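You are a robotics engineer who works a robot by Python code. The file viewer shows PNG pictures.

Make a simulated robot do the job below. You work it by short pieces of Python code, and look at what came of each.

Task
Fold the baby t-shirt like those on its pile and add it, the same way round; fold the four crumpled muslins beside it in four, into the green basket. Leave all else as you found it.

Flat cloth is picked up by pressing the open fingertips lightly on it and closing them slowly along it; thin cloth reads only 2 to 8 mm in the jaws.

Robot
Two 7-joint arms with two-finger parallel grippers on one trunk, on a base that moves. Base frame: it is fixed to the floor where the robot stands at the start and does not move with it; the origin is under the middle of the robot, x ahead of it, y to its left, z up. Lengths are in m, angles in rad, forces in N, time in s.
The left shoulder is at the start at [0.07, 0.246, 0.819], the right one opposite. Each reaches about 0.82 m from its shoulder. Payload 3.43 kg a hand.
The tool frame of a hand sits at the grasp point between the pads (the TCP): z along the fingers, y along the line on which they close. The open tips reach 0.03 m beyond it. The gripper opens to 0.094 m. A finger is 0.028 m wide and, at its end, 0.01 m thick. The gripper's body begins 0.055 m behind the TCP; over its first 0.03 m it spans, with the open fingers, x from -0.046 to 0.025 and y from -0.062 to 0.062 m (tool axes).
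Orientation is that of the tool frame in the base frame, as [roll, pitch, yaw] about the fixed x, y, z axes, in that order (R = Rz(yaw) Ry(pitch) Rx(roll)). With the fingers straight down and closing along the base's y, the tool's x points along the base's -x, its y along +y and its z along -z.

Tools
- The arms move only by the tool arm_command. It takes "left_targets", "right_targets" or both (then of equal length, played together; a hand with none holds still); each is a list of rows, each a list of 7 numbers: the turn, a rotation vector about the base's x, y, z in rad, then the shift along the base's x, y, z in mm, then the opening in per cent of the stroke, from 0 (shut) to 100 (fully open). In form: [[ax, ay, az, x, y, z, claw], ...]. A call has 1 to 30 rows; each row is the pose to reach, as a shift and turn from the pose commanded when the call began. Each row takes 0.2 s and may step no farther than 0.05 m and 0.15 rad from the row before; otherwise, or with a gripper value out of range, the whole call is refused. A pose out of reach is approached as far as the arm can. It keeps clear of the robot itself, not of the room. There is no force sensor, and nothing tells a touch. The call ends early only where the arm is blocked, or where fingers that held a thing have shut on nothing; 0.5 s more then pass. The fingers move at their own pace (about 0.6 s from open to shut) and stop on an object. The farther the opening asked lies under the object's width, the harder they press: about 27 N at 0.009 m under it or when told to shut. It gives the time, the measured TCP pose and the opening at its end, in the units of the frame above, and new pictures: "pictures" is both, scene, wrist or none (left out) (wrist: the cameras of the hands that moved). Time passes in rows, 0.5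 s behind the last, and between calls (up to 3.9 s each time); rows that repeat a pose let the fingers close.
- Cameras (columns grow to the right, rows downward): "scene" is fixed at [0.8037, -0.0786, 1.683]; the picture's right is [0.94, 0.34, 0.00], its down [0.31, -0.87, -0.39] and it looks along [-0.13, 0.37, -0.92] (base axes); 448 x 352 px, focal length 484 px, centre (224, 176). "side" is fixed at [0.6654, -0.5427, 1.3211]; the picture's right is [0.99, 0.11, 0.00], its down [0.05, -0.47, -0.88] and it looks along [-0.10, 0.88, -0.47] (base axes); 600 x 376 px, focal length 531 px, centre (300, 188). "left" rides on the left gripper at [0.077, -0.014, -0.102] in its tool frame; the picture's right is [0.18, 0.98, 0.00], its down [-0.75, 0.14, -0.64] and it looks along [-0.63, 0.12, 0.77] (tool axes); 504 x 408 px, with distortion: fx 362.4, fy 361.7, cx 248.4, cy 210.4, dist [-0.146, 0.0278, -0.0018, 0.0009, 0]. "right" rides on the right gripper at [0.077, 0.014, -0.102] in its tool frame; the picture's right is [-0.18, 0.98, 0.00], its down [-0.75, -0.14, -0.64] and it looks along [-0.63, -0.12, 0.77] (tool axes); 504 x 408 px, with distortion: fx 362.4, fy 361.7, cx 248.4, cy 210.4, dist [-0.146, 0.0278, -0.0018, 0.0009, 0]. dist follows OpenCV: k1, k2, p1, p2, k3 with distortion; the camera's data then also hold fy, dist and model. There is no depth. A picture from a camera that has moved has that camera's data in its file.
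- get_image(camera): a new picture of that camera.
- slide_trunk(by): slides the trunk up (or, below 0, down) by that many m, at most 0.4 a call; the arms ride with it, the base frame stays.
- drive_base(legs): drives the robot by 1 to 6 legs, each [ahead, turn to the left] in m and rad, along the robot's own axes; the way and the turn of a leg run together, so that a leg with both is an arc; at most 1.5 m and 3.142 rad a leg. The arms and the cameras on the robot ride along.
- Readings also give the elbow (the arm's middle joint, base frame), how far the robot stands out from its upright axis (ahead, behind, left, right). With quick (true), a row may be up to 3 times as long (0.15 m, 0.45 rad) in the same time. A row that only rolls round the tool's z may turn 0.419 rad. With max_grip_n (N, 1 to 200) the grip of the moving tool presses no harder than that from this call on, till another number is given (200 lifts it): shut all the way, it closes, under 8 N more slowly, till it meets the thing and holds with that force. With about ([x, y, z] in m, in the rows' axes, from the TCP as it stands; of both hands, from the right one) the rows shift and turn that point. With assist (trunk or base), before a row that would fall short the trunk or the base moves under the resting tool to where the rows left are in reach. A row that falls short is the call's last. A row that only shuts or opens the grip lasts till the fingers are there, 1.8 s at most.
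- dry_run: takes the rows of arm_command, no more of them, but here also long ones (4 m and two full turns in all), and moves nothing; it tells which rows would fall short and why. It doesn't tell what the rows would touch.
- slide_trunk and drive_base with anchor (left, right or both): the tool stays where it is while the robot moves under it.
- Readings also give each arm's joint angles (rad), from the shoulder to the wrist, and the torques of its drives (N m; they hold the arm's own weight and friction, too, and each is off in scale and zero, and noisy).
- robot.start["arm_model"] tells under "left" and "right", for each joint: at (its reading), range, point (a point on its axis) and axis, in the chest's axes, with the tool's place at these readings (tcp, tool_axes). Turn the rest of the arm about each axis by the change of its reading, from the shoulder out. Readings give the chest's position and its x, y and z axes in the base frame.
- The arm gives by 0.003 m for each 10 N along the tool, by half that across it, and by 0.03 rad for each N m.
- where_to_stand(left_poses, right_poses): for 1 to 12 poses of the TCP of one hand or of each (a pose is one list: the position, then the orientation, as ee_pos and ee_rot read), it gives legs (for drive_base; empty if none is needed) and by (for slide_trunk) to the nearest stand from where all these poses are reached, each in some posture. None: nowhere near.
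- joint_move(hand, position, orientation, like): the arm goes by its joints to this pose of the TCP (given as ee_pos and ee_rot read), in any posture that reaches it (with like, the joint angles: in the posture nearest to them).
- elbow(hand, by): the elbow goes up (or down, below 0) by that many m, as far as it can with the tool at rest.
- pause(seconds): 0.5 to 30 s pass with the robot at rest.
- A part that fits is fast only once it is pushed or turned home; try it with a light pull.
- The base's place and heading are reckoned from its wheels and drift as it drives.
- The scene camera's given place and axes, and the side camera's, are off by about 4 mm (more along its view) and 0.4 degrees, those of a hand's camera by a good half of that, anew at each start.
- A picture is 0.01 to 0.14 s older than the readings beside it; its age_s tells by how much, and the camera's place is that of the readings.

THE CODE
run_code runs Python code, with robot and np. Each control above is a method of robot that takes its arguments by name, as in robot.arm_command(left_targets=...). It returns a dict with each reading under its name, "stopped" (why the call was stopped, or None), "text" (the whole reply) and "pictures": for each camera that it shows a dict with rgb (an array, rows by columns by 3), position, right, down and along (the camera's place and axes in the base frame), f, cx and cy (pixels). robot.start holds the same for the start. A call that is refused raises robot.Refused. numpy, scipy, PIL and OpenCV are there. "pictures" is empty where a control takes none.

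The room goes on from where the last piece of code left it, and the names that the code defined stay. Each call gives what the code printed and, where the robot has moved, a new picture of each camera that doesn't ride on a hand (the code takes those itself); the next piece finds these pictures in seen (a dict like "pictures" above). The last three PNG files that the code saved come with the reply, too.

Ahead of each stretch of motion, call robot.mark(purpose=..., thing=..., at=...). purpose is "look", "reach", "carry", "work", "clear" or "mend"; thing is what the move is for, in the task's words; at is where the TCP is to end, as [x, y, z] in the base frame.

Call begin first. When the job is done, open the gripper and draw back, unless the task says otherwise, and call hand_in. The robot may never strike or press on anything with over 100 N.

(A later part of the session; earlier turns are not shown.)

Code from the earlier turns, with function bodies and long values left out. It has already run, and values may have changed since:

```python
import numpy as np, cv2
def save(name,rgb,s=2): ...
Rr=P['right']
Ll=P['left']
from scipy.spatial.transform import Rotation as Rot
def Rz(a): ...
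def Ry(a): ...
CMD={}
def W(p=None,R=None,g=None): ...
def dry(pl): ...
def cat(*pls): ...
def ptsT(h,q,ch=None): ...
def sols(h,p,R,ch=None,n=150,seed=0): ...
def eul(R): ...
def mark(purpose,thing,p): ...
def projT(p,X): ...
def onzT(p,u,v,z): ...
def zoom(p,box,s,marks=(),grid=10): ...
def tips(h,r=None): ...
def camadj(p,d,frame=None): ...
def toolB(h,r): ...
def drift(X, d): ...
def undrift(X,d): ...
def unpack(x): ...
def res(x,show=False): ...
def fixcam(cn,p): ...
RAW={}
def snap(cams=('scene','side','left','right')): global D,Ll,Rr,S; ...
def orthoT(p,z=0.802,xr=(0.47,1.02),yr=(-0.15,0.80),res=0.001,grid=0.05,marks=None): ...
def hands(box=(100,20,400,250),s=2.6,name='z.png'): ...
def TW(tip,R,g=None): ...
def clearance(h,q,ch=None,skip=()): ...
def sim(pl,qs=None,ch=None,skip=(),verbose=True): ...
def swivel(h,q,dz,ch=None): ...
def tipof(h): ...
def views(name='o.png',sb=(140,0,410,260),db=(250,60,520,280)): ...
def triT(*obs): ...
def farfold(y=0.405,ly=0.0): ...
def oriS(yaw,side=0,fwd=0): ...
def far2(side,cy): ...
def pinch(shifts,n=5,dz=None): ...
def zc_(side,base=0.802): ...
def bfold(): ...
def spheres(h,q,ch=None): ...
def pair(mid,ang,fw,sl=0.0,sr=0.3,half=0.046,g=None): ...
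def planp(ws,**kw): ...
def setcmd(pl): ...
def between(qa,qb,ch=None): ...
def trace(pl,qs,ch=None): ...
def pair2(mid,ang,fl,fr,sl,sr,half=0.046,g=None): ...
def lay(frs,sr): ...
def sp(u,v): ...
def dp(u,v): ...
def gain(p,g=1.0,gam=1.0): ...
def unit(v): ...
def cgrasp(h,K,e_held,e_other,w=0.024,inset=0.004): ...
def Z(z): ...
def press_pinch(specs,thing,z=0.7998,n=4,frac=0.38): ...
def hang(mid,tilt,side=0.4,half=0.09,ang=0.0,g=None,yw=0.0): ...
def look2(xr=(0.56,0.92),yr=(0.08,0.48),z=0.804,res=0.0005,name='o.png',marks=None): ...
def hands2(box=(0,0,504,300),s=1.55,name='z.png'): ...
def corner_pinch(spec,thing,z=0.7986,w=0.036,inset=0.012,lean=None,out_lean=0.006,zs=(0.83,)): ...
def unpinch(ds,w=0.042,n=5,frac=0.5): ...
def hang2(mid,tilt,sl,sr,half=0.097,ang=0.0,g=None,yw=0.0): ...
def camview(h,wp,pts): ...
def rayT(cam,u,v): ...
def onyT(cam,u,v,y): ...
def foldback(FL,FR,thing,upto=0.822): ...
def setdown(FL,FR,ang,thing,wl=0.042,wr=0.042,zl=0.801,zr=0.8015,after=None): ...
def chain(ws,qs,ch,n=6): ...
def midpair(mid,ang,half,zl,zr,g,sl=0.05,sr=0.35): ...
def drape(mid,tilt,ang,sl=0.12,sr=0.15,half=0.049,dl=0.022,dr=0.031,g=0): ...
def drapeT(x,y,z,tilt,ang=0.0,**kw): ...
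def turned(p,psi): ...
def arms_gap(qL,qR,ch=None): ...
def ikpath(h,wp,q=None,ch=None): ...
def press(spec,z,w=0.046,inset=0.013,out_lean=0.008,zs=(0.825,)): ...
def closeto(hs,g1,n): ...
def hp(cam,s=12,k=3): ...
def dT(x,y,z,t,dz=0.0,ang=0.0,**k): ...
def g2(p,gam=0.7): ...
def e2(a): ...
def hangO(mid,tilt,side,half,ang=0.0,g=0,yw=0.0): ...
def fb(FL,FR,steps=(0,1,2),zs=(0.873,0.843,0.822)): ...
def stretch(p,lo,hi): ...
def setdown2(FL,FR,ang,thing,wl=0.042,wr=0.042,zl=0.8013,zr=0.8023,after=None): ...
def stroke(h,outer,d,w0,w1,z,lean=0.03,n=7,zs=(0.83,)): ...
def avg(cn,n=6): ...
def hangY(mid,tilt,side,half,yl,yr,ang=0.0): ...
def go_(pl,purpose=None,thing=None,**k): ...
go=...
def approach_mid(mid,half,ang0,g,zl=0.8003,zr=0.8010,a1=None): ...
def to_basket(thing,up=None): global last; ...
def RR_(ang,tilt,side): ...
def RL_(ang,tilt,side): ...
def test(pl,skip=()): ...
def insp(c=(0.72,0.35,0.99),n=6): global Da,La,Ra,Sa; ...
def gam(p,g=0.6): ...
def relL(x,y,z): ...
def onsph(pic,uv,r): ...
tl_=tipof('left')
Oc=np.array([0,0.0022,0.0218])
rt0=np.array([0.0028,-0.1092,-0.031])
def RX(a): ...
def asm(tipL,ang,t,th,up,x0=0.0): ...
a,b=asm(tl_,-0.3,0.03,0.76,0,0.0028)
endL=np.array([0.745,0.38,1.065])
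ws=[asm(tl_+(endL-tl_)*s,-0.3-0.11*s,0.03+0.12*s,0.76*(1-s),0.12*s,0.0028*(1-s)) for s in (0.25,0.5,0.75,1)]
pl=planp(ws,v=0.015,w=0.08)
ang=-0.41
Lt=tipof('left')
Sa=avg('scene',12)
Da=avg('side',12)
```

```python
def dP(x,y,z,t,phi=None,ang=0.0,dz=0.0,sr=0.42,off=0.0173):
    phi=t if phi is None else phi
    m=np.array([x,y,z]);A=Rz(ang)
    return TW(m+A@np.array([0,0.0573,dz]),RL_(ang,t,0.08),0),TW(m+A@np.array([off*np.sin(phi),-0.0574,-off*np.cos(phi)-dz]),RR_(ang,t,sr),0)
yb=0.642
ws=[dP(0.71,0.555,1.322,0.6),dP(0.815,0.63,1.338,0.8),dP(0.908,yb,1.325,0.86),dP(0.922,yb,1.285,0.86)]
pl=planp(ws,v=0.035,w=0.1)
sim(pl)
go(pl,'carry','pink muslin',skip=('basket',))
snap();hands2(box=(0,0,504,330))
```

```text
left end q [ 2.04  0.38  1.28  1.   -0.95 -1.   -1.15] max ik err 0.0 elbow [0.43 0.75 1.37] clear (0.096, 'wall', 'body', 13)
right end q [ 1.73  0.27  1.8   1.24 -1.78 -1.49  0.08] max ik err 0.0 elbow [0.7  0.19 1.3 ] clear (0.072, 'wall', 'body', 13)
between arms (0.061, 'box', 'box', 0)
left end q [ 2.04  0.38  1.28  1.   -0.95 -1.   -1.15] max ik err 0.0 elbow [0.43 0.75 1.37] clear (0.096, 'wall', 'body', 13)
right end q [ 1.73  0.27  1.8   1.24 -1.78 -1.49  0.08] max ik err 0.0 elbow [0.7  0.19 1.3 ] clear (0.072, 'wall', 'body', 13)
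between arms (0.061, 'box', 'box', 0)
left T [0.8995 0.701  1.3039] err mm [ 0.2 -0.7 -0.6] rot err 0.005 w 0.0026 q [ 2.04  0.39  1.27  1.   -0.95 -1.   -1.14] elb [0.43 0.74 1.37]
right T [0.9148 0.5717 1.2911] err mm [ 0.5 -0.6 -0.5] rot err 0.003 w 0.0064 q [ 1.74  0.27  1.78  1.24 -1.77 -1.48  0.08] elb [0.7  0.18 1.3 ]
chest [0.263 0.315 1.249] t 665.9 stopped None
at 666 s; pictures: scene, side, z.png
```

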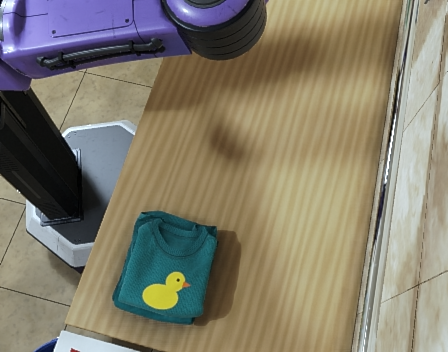

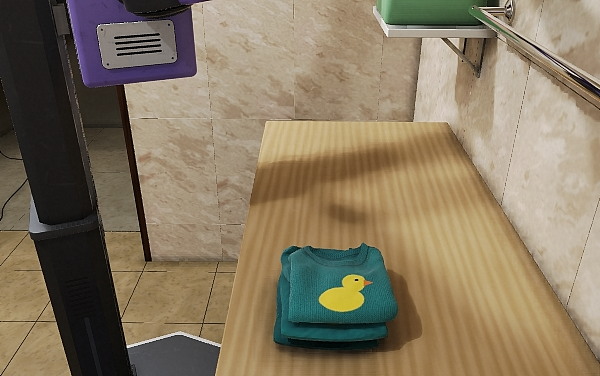

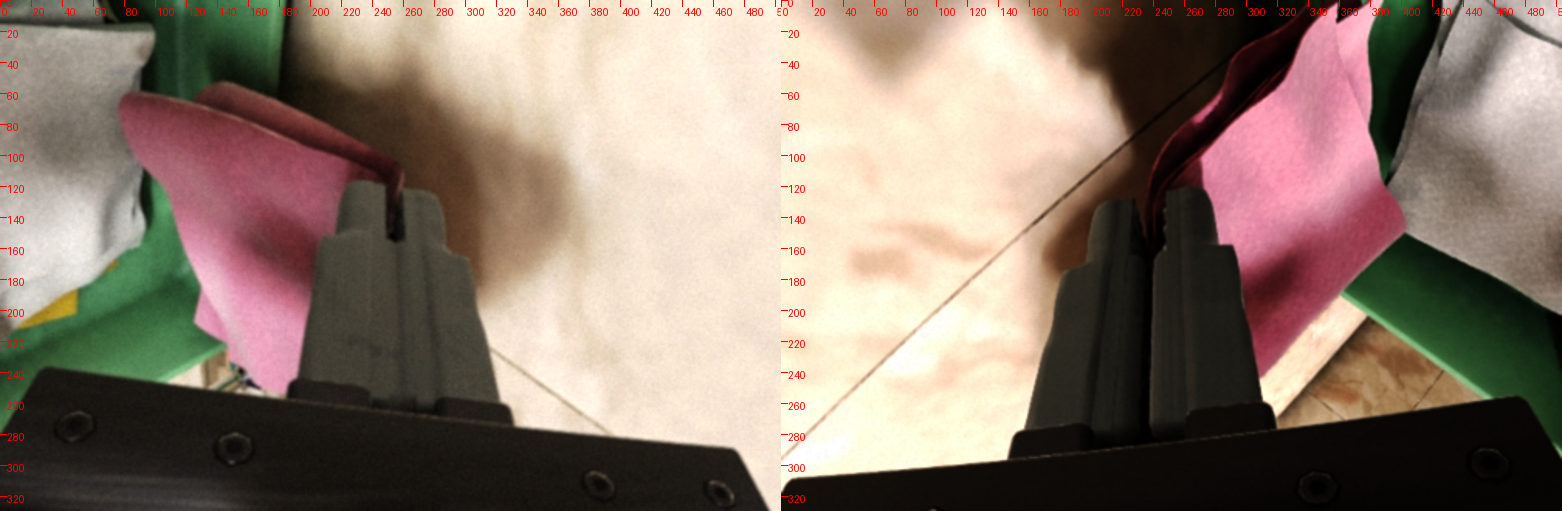

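```python
La=avg('left',8);Ra=avg('right',8)
print('front spine',triT((La,77,65),(Ra,403,145)))
print('inner front corner',onzT(La,126,207,1.163) if True else None)
for z in (1.14,1.15):
    print(z,'white far-left corner',onzT(La,99,17,z),onzT(Ra,403,149,z),'far-right',onzT(La,93,157,z))
print('rear spine',onzT(La,143,53,1.17))
save('z.png',np.hstack([zoom(gam(La,0.7),(0,0,260,280),3,grid=20),zoom(gam(Ra,0.8),(244,0,504,280),3,grid=20)]),1)
```

```text
front spine (array([0.9141, 0.6873, 1.1576]), [0.0004, 0.0004])
inner front corner [0.94014612 0.55780639 1.163     ]
1.14 white far-left corner [0.94092088 0.70679492 1.14      ] [0.91840917 0.71627184 1.14      ] far-right [0.92752118 0.60246016 1.14      ]
1.15 white far-left corner [0.93524474 0.71033991 1.15      ] [0.91515667 0.70202616 1.15      ] far-right [0.92246272 0.61081457 1.15      ]
rear spine [0.95342366 0.69146956 1.17      ]
at 667 s; pictures: z.png
```

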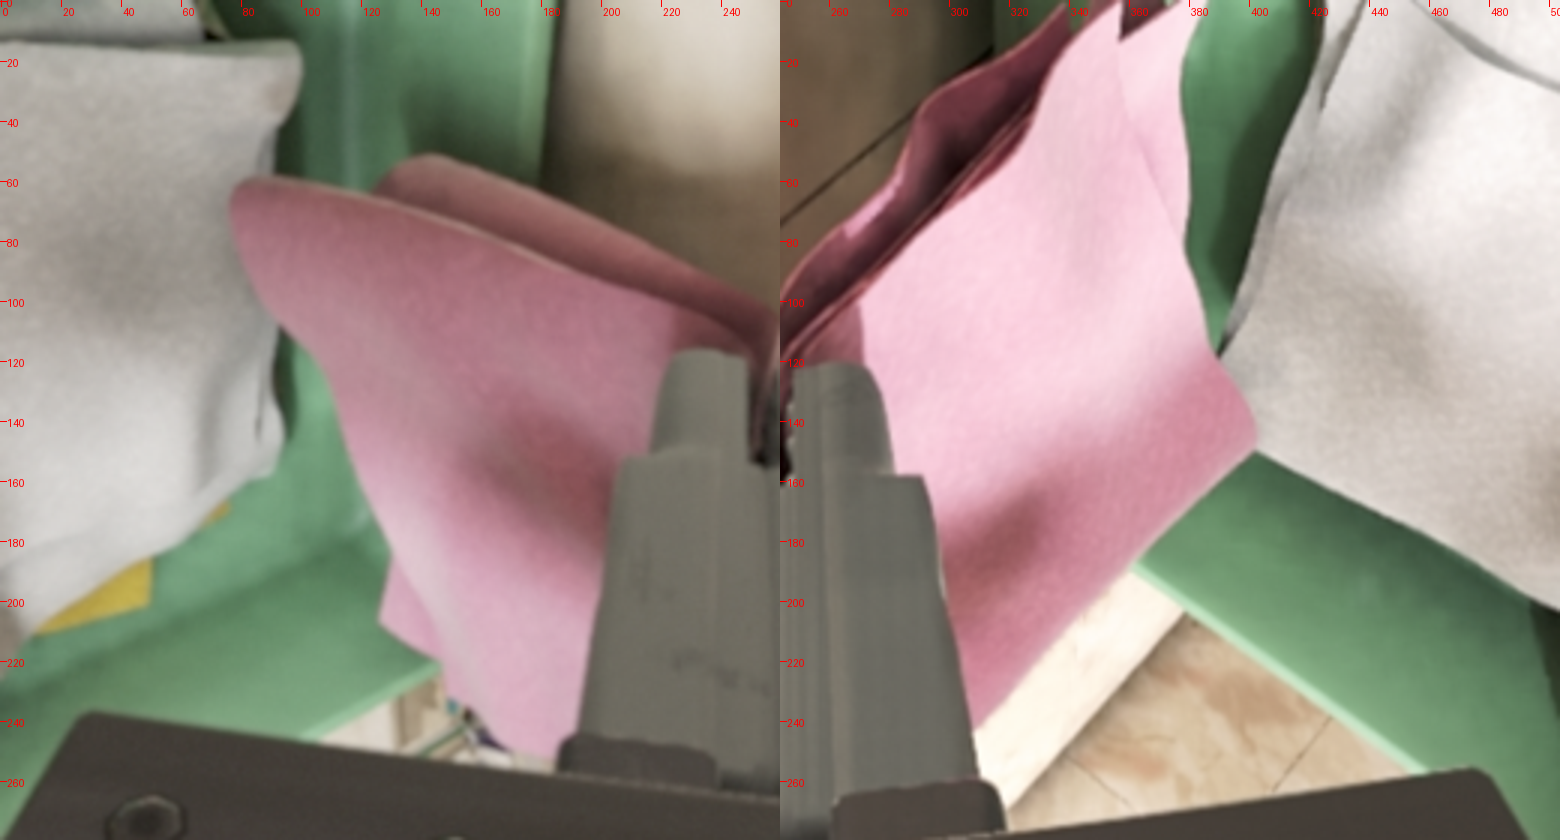

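```python
yb=0.648
ws=[dP(0.950,yb,1.276,0.88,0.86),dP(0.951,yb,1.258,0.88,0.86),dP(0.928,yb,1.249,0.8,0.85),dP(0.900,yb,1.231,0.68,0.85),dP(0.872,yb,1.204,0.52,0.95),dP(0.851,yb,1.180,0.42,1.1),dP(0.838,yb,1.165,0.37,1.25)]
pl=planp(ws,v=0.018,w=0.08)
sim(pl)
go(pl,'carry','pink muslin',skip=('basket',))
snap();hands2(box=(0,0,504,330))
a=orthoT(gain(Rr,1,1.2),1.15,(0.74,1.02),(0.5,0.78),0.0004,0.02);b=orthoT(gain(Ll,1.3,1.2),1.15,(0.74,1.02),(0.5,0.78),0.0004,0.02)
save('o.png',np.hstack([a,b]),1)
```

```text
left end q [ 2.    0.42  1.19  1.09 -0.71 -1.43 -1.  ] max ik err 0.0002 elbow [0.42 0.76 1.35] clear (0.048, 'basket', 'body', 11)
right end q [ 1.6   0.28  1.81  1.3  -1.41 -1.61  0.26] max ik err 0.0002 elbow [0.71 0.18 1.26] clear (0.022, 'basket', 'body', 11)
between arms (0.062, 'box', 'box', 0)
left end q [ 2.    0.42  1.19  1.09 -0.71 -1.43 -1.  ] max ik err 0.0002 elbow [0.42 0.76 1.35] clear (0.05, 'bfront', 'body', 11)
right end q [ 1.6   0.28  1.81  1.3  -1.41 -1.61  0.26] max ik err 0.0002 elbow [0.71 0.18 1.26] clear (0.023, 'bfront', 'body', 11)
between arms (0.062, 'box', 'box', 0)
left T [0.8274 0.7069 1.1928] err mm [ 0.2 -0.8 -0.1] rot err 0.004 w 0.0026 q [ 2.    0.42  1.18  1.09 -0.7  -1.42 -1.  ] elb [0.42 0.76 1.36]
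right T [0.8449 0.5782 1.1845] err mm [ 0.4 -0.2 -0.6] rot err 0.004 w 0.0064 q [ 1.6   0.28  1.81  1.31 -1.42 -1.6   0.26] elb [0.71 0.18 1.26]
chest [0.263 0.314 1.25 ] t 669.8 stopped None
at 670 s; pictures: scene, side, z.png, o.png
```

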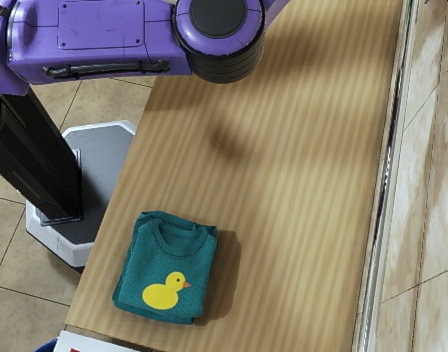

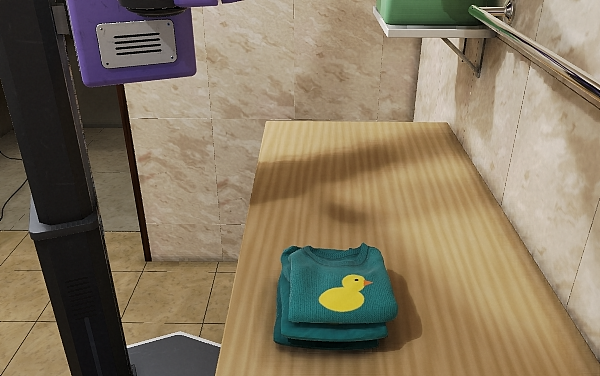

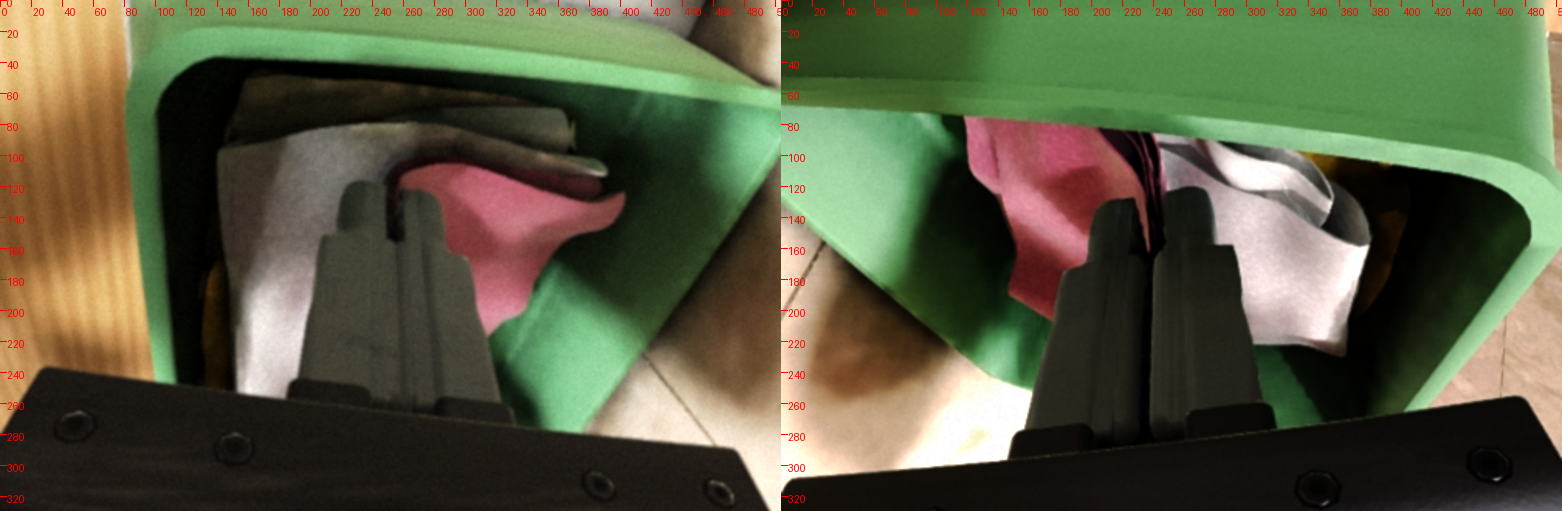

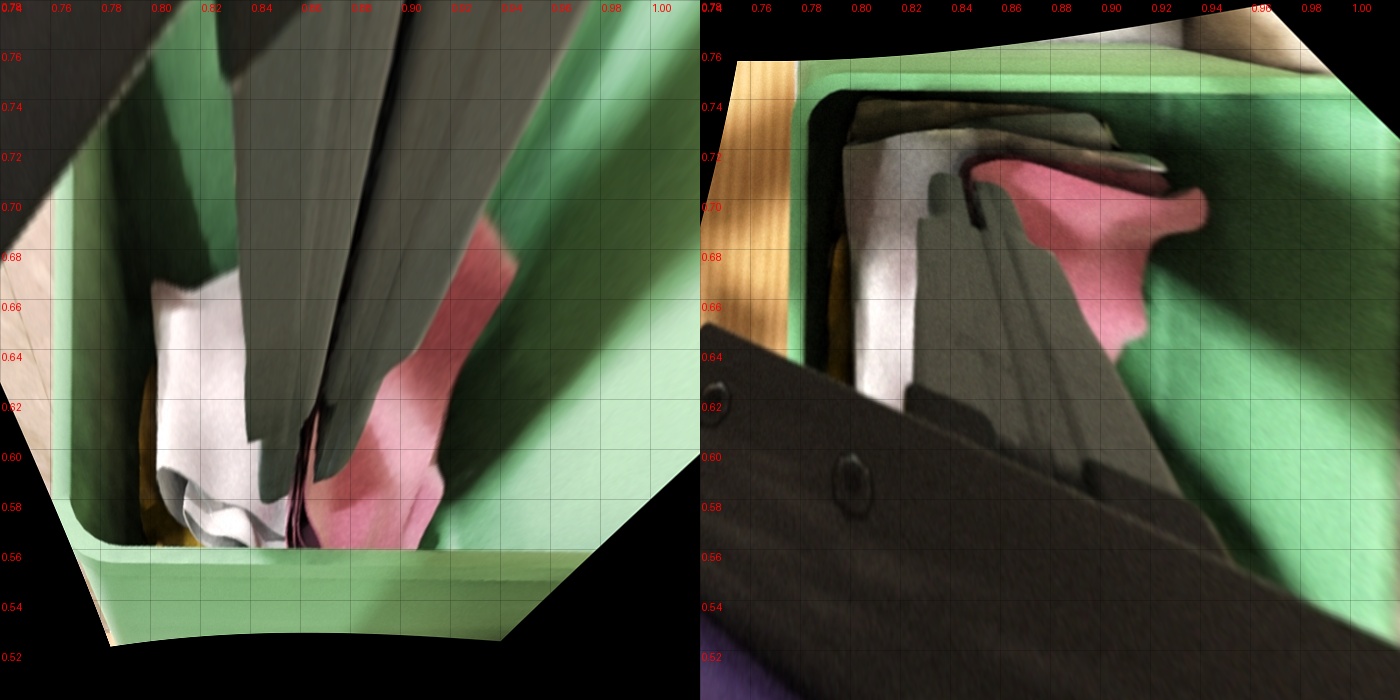

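```python
La=avg('left',12);Ra=avg('right',12)
save('z.png',np.hstack([zoom(gam(La,0.6),(230,50,430,250),4,grid=10),zoom(gam(Ra,0.7),(80,50,280,250),4,grid=10)]),1)
print('rear spine corner',triT((La,403,130),(Ra,147,188)))
```

```text
rear spine corner (array([0.9589, 0.6919, 1.1394]), [0.0016, 0.0016])
at 670 s; pictures: z.png
```

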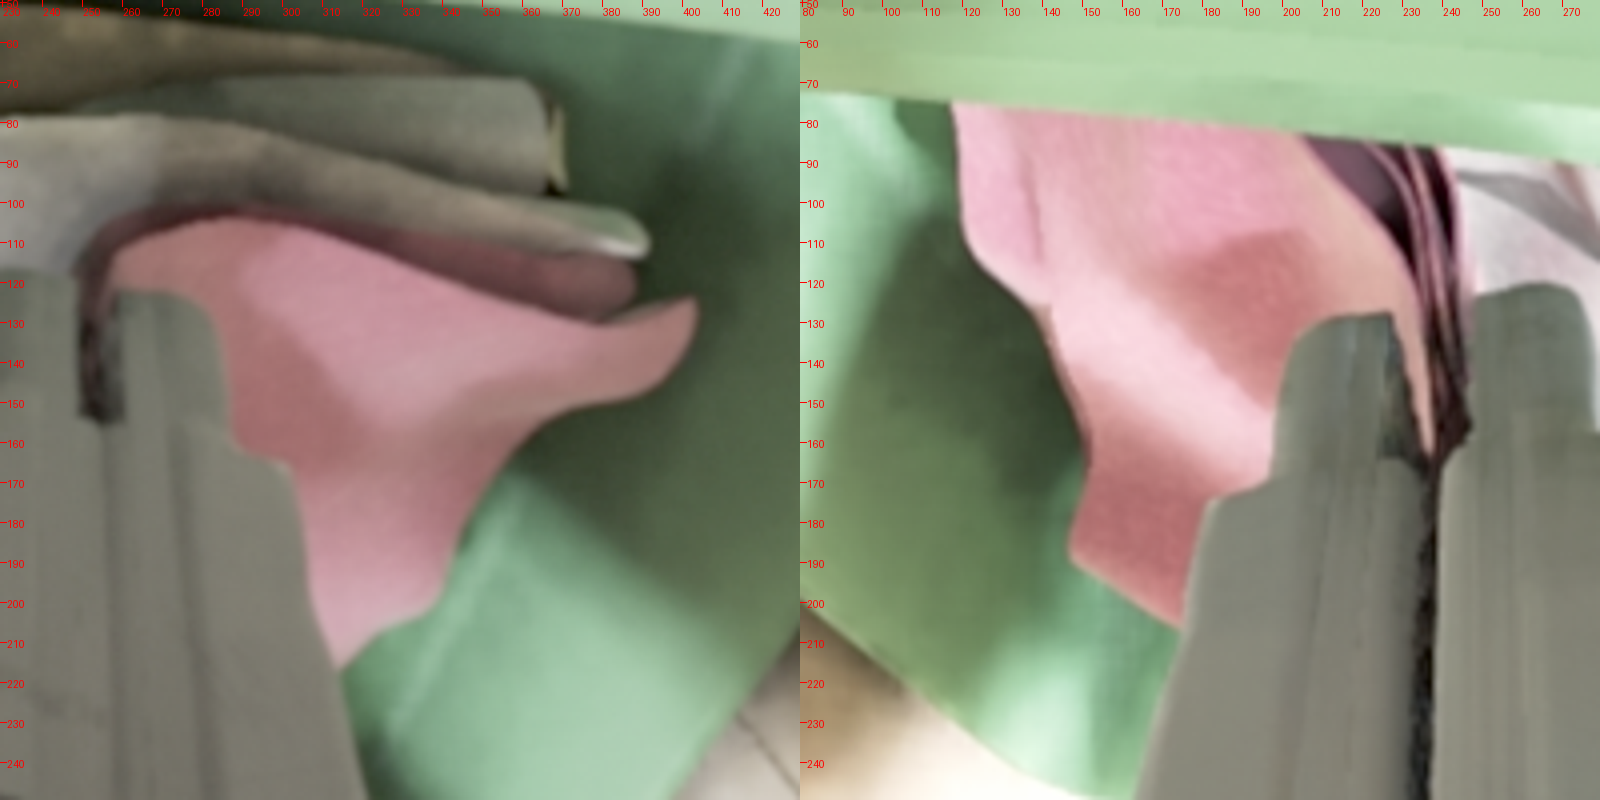

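```python
def gset(w,g): return W(w[0][0],w[0][1],g),W(w[1][0],w[1][1],g+3)
pl=planp([dP(0.823,yb,1.156,0.36,1.4)],v=0.01)
go(pl,'carry','pink muslin',skip=('basket',),minclear=-0.002)
setc=dict(CMD)
p0={'left':closeto(['left'],15,2)['left'],'right':closeto(['right'],18,2)['right']};setcmd(p0)
p1=planp([gset(dP(0.814,yb,1.169,0.36,1.4),15),gset(dP(0.812,yb,1.197,0.34,1.4),15),gset(dP(0.811,yb,1.255,0.3,1.4),15)],v=[0.01,0.015,0.03]);CMD.update(setc)
go(cat(p0,p1),'clear','pink muslin',skip=('basket',),minclear=-0.002)
snap();hands2(box=(0,0,504,330))
a=orthoT(gain(Rr,1,1.2),1.15,(0.74,1.02),(0.5,0.78),0.0004,0.02);b=orthoT(gain(Ll,1.3,1.2),1.15,(0.74,1.02),(0.5,0.78),0.0004,0.02)
save('o.png',np.hstack([a,b]),1)
```

```text
left end q [ 2.02  0.47  1.16  1.18 -0.73 -1.4  -0.98] max ik err 0.0 elbow [0.41 0.77 1.36] clear (0.05, 'bfront', 'body', 0)
right end q [ 1.6   0.29  1.8   1.36 -1.41 -1.61  0.31] max ik err 0.0001 elbow [0.71 0.18 1.26] clear (0.023, 'bright', 'body', 0)
between arms (0.062, 'box', 'box', 0)
left T [0.8124 0.7067 1.1844] err mm [-0.1 -1.   0.4] rot err 0.008 w 0.0026 q [ 2.02  0.48  1.16  1.19 -0.73 -1.39 -0.98] elb [0.41 0.77 1.36]
right T [0.8306 0.5785 1.1782] err mm [ 0.2  0.1 -0.5] rot err 0.005 w 0.0064 q [ 1.6   0.3   1.79  1.36 -1.42 -1.6   0.31] elb [0.71 0.18 1.26]
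chest [0.263 0.315 1.25 ] t 671.2 stopped None
left end q [ 2.13  0.37  1.19  0.96 -0.48 -1.74 -0.92] max ik err 0.0002 elbow [0.42 0.74 1.39] clear (0.052, 'bfront', 'body', 0)
right end q [ 1.77  0.21  1.87  1.19 -1.16 -1.8   0.33] max ik err 0.0002 elbow [0.7  0.2  1.32] clear (0.024, 'bfront', 'body', 0)
between arms (0.062, 'box', 'box', 0)
left T [0.8025 0.7069 1.2838] err mm [ 0.3 -0.8  0.2] rot err 0.004 w 0.0144 q [ 2.13  0.37  1.21  0.95 -0.48 -1.75 -0.92] elb [0.42 0.74 1.39]
right T [0.8205 0.5773 1.2782] err mm [ 0.5 -1.  -0. ] rot err 0.005 w 0.0166 q [ 1.77  0.22  1.88  1.19 -1.15 -1.81  0.33] elb [0.7  0.2  1.31]
chest [0.263 0.314 1.248] t 678.4 stopped None
at 678 s; pictures: scene, side, z.png, o.png
```

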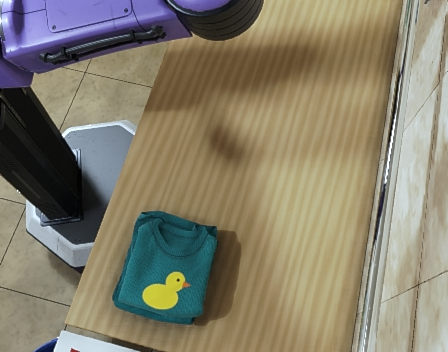

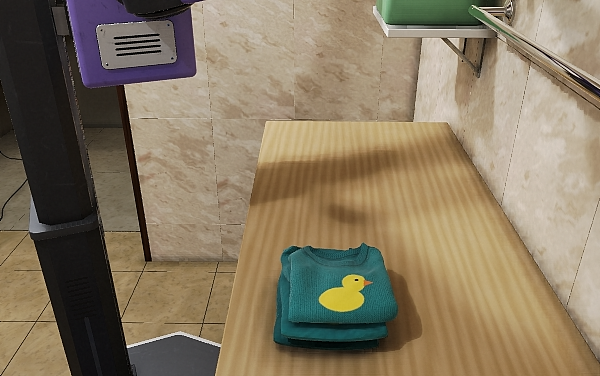

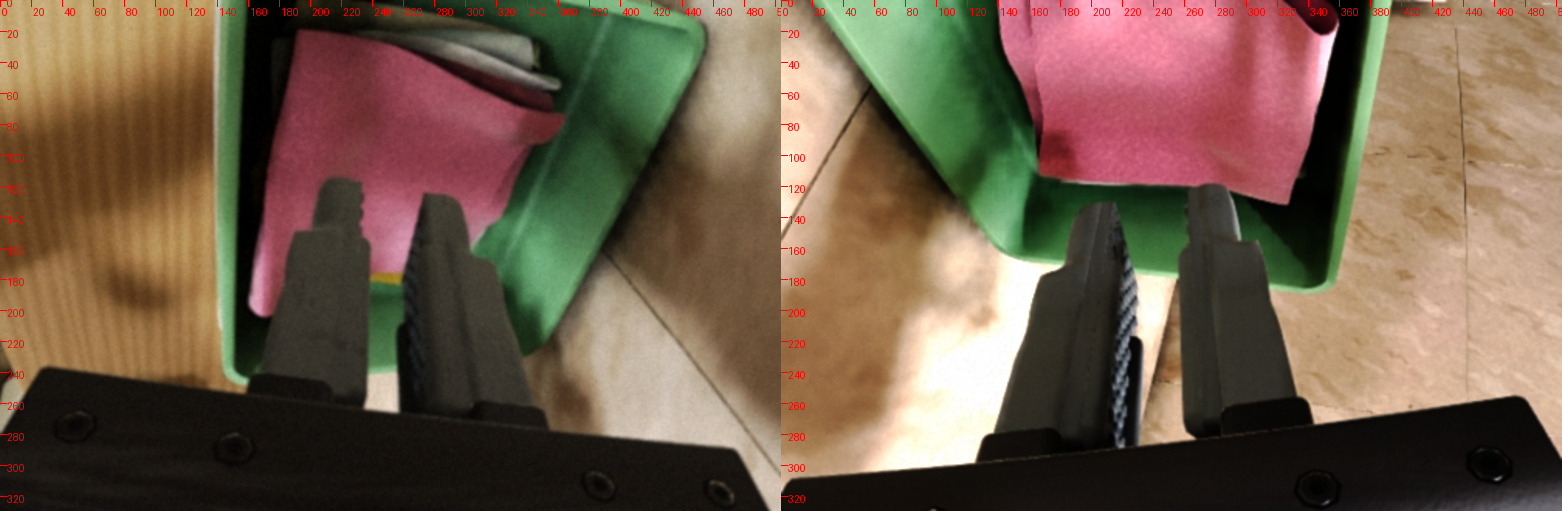

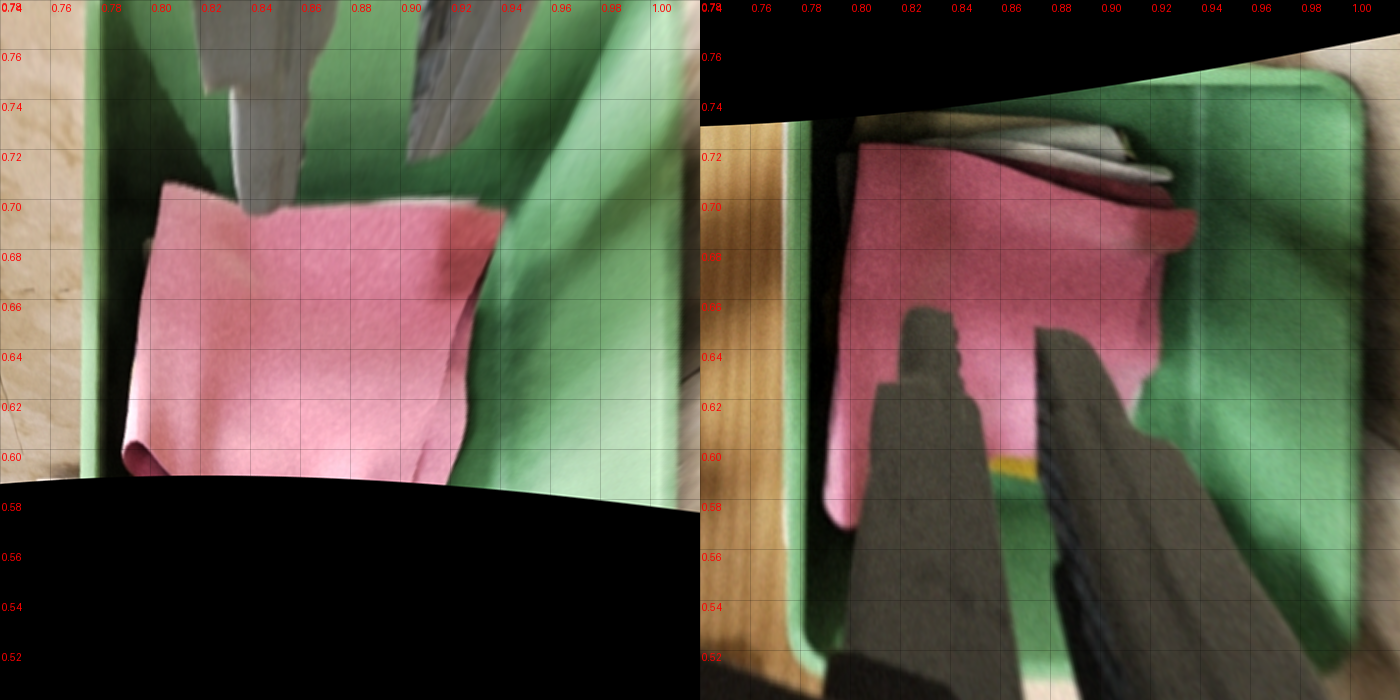

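```python
La=avg('left',10);Ra=avg('right',10)
print('near-left',triT((La,191,20),(Ra,326,131)))
print('near-right loop',triT((La,168,204),(Ra,350,21)))
print('far-left',triT((La,363,77),(Ra,167,112)))
save('z.png',np.hstack([zoom(gam(La,0.6),(130,0,400,260),3,grid=10),zoom(gam(Ra,0.8),(120,0,390,260),3,grid=10)]),1)
```

```text
near-left (array([0.8061, 0.7186, 1.1399]), [0.0007, 0.0007])
near-right loop (array([0.7931, 0.5886, 1.1693]), [0.0002, 0.0002])
far-left (array([0.9393, 0.6929, 1.1502]), [0.0014, 0.0014])
at 678 s; pictures: z.png
```

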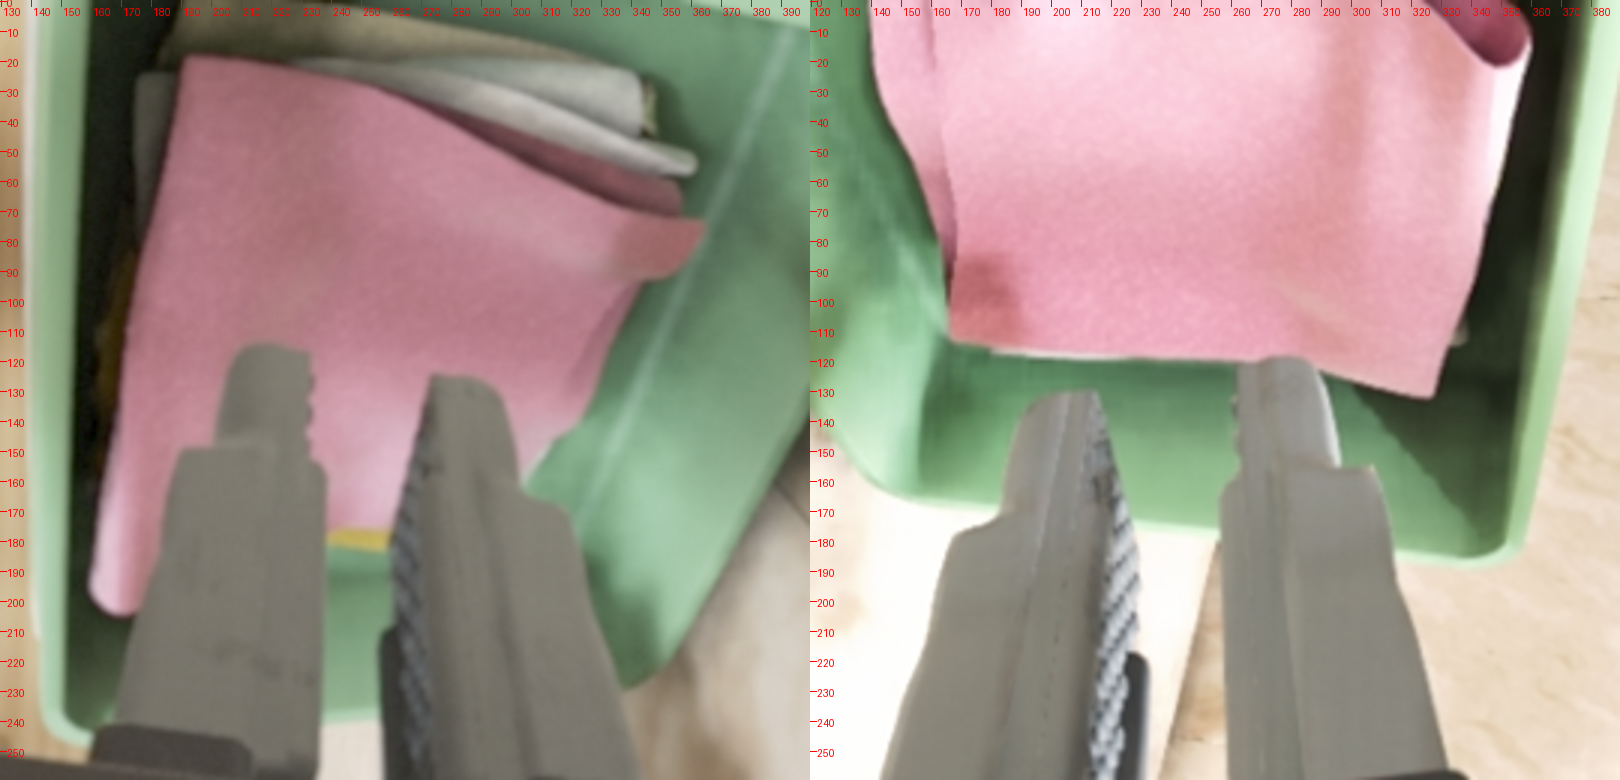

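```python
ws=[hang2((0.76,0.648,1.272),0.35,0.12,0.3,0.066,g=50),hang2((0.675,0.645,1.285),0.42,0.12,0.2,0.085,g=100)]
pl=planp(ws,v=0.035,w=0.1)
go(pl,'clear','pink muslin')
snap();La=avg('left',8);Ra=avg('right',8)
save('z.png',np.hstack([zoom(gam(La,0.7),(0,0,504,330),1.55,grid=20),zoom(gam(Ra,0.9),(0,0,504,330),1.55,grid=20)]),1)
s0=robot.start['pictures']
save('o.png',np.vstack([np.hstack([s0['scene']['rgb'],RAW['scene']['rgb'],np.zeros((352,304,3),np.uint8)]),np.hstack([s0['side']['rgb'],RAW['side']['rgb']])]),1.3)
```

```text
left end q [ 2.39  0.93  1.2   1.65 -0.57 -1.68 -0.8 ] max ik err 0.0 elbow [0.27 0.82 1.38] clear (0.155, 'basket', 'body', 0)
right end q [ 2.08  0.16  1.72  1.54 -0.8  -2.11  0.91] max ik err 0.0 elbow [0.66 0.2  1.39] clear (0.137, 'basket', 'body', 0)
between arms (0.062, 'box', 'box', 0)
left T [0.6631 0.7324 1.3121] err mm [ 0.2 -1.2 -0.1] rot err 0.005 w 0.0941 q [ 2.4   0.92  1.18  1.66 -0.56 -1.66 -0.8 ] elb [0.27 0.82 1.39]
right T [0.6639 0.5528 1.311 ] err mm [ 0.9 -1.3 -0.8] rot err 0.004 w 0.0941 q [ 2.09  0.17  1.71  1.55 -0.8  -2.09  0.91] elb [0.66 0.2  1.4 ]
chest [0.263 0.314 1.249] t 680.2 stopped None
at 680 s; pictures: scene, side, z.png, o.png
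```

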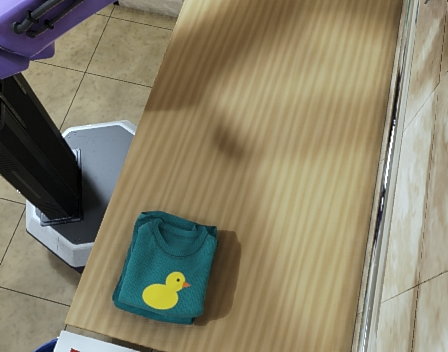

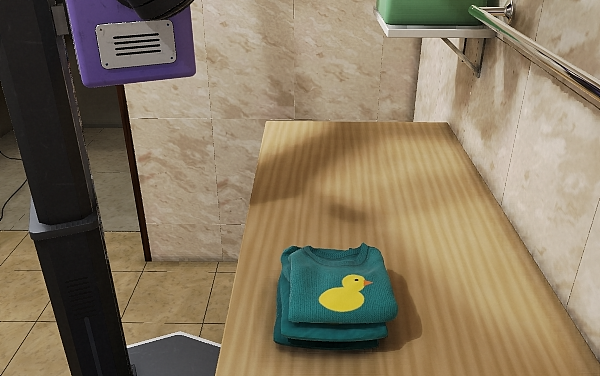

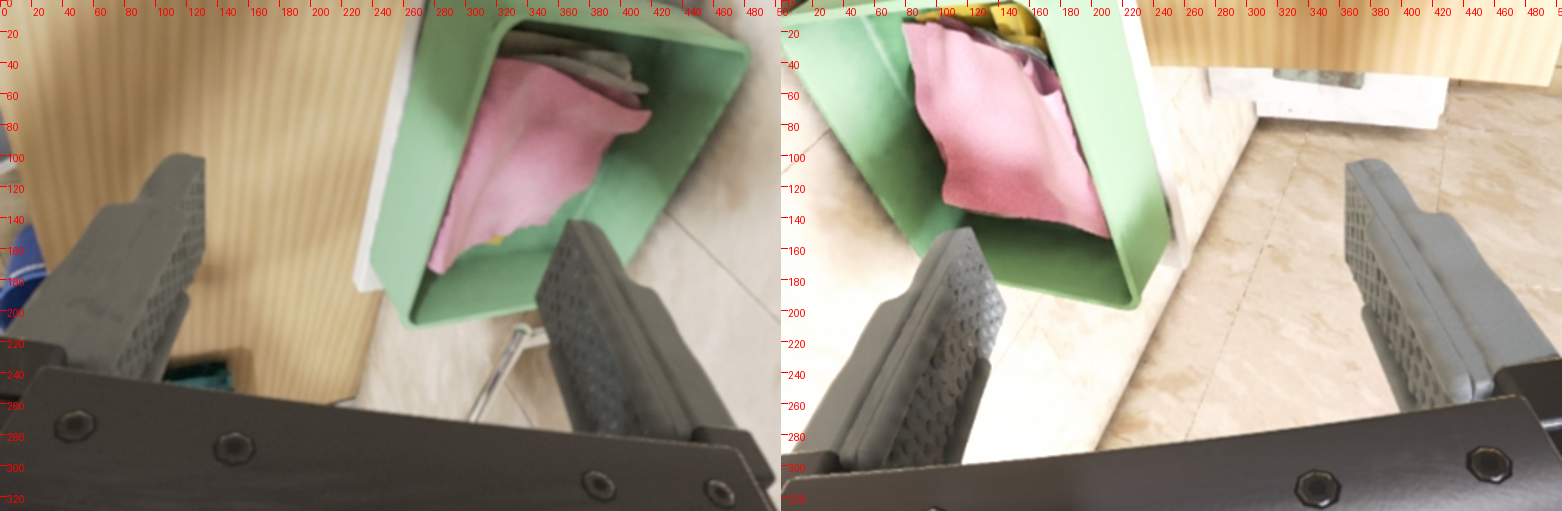

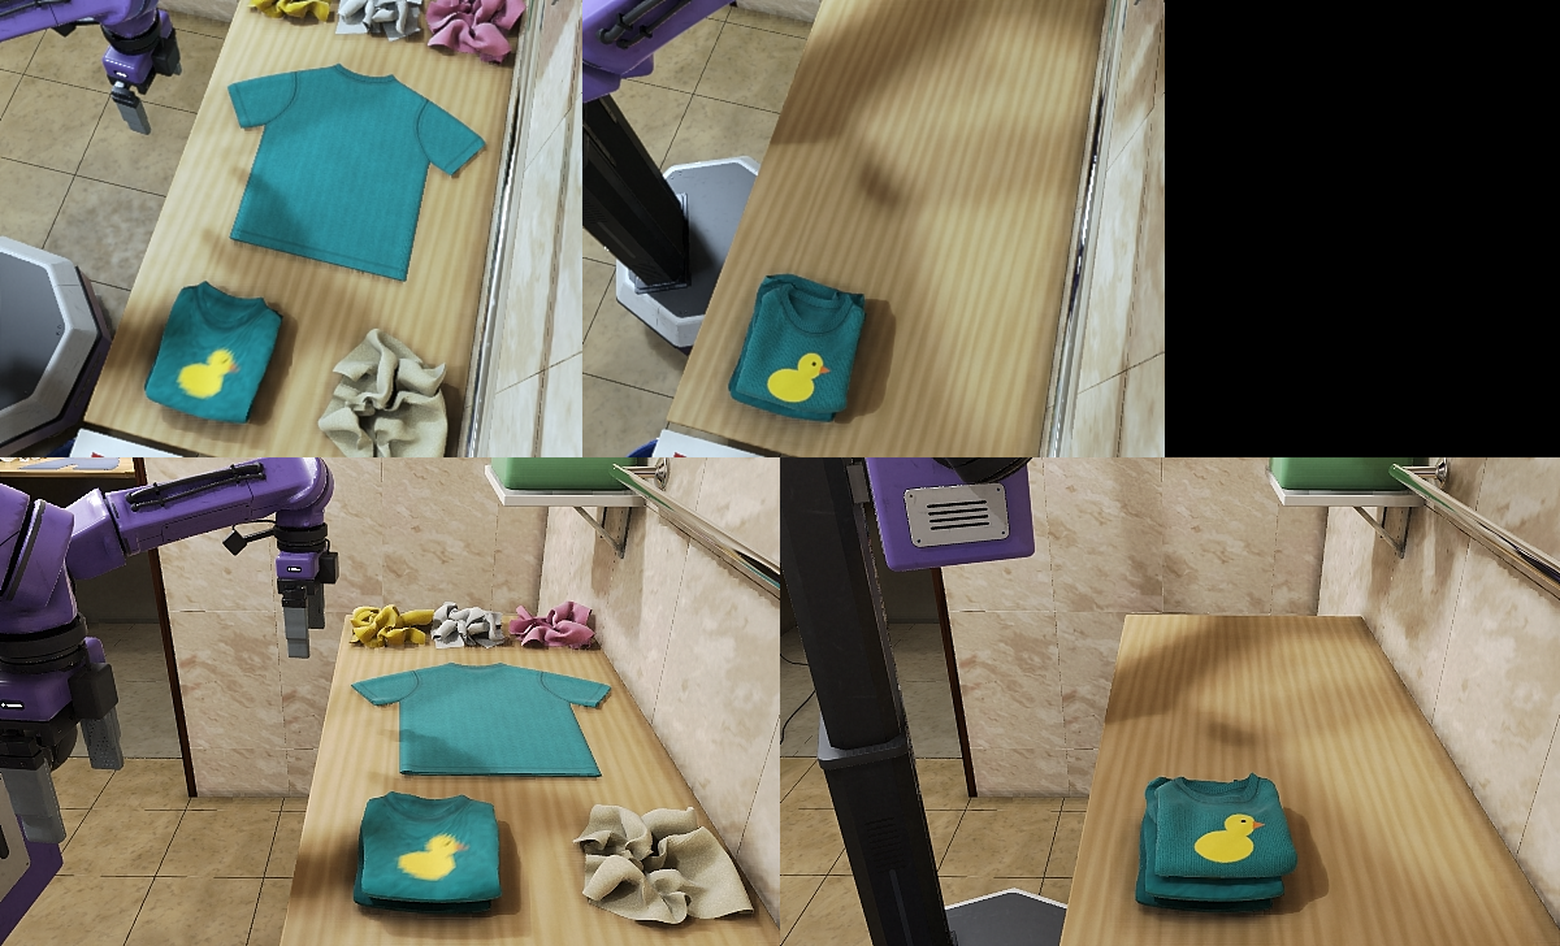

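```python
La=avg('left',16);Ra=avg('right',16)
save('z.png',np.hstack([zoom(gam(La,0.8),(250,0,450,200),4,grid=10),zoom(gam(Ra,1.3),(50,0,250,200),4,grid=10)]),1)
print('loop',triT((La,281,177),(Ra,171,61)))
print('far-left',triT((La,419,73),(Ra,105,129)))
```

```text
loop (array([0.7918, 0.5874, 1.1691]), [0.001, 0.001])
far-left (array([0.9425, 0.6917, 1.1472]), [0.002, 0.002])
at 680 s; pictures: z.png
```

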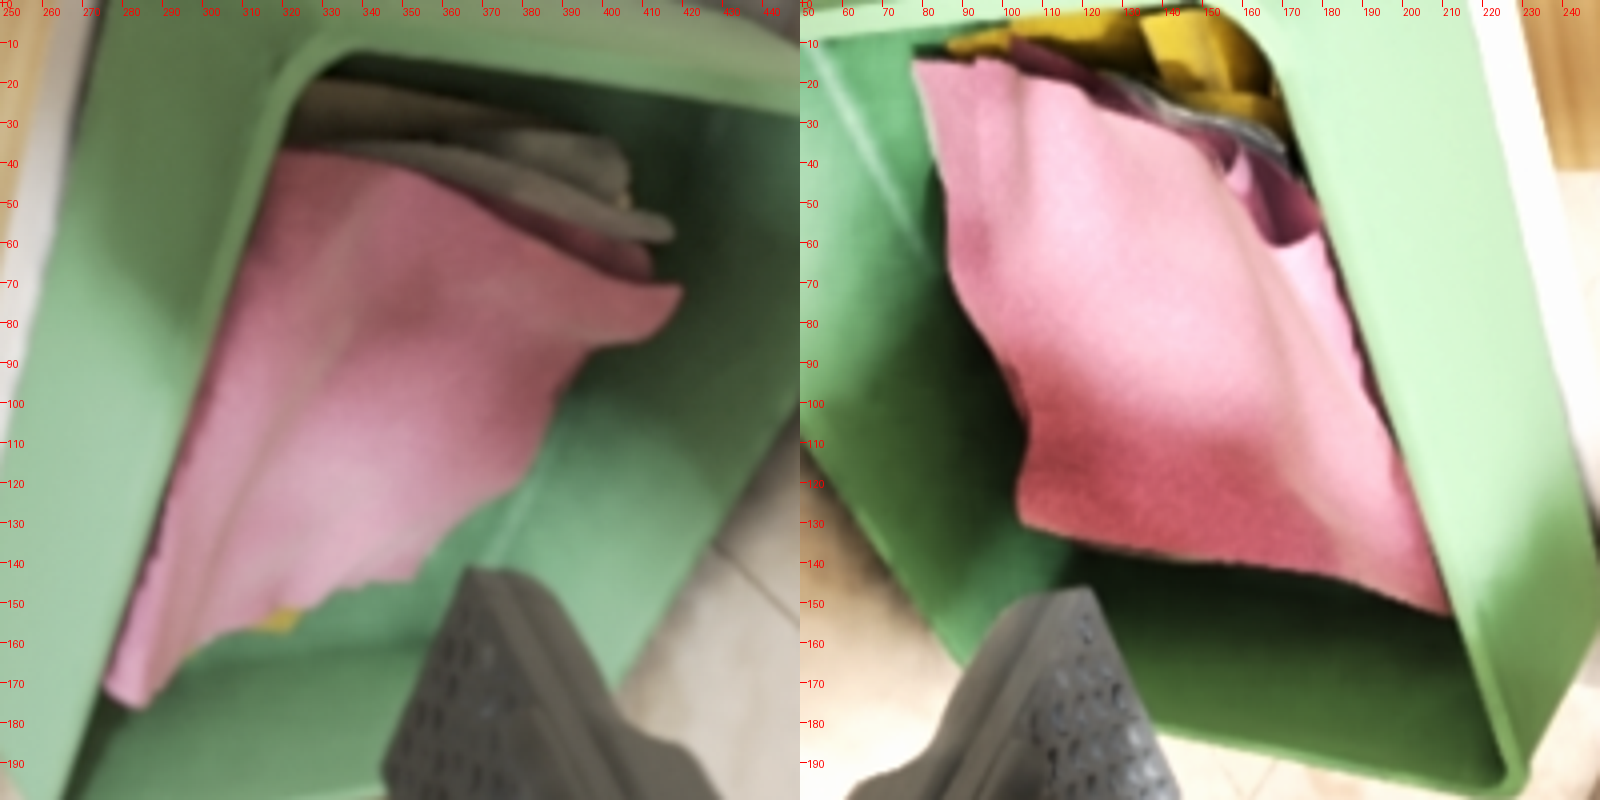

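Request:
hand_in()

```text
Handed in.
```

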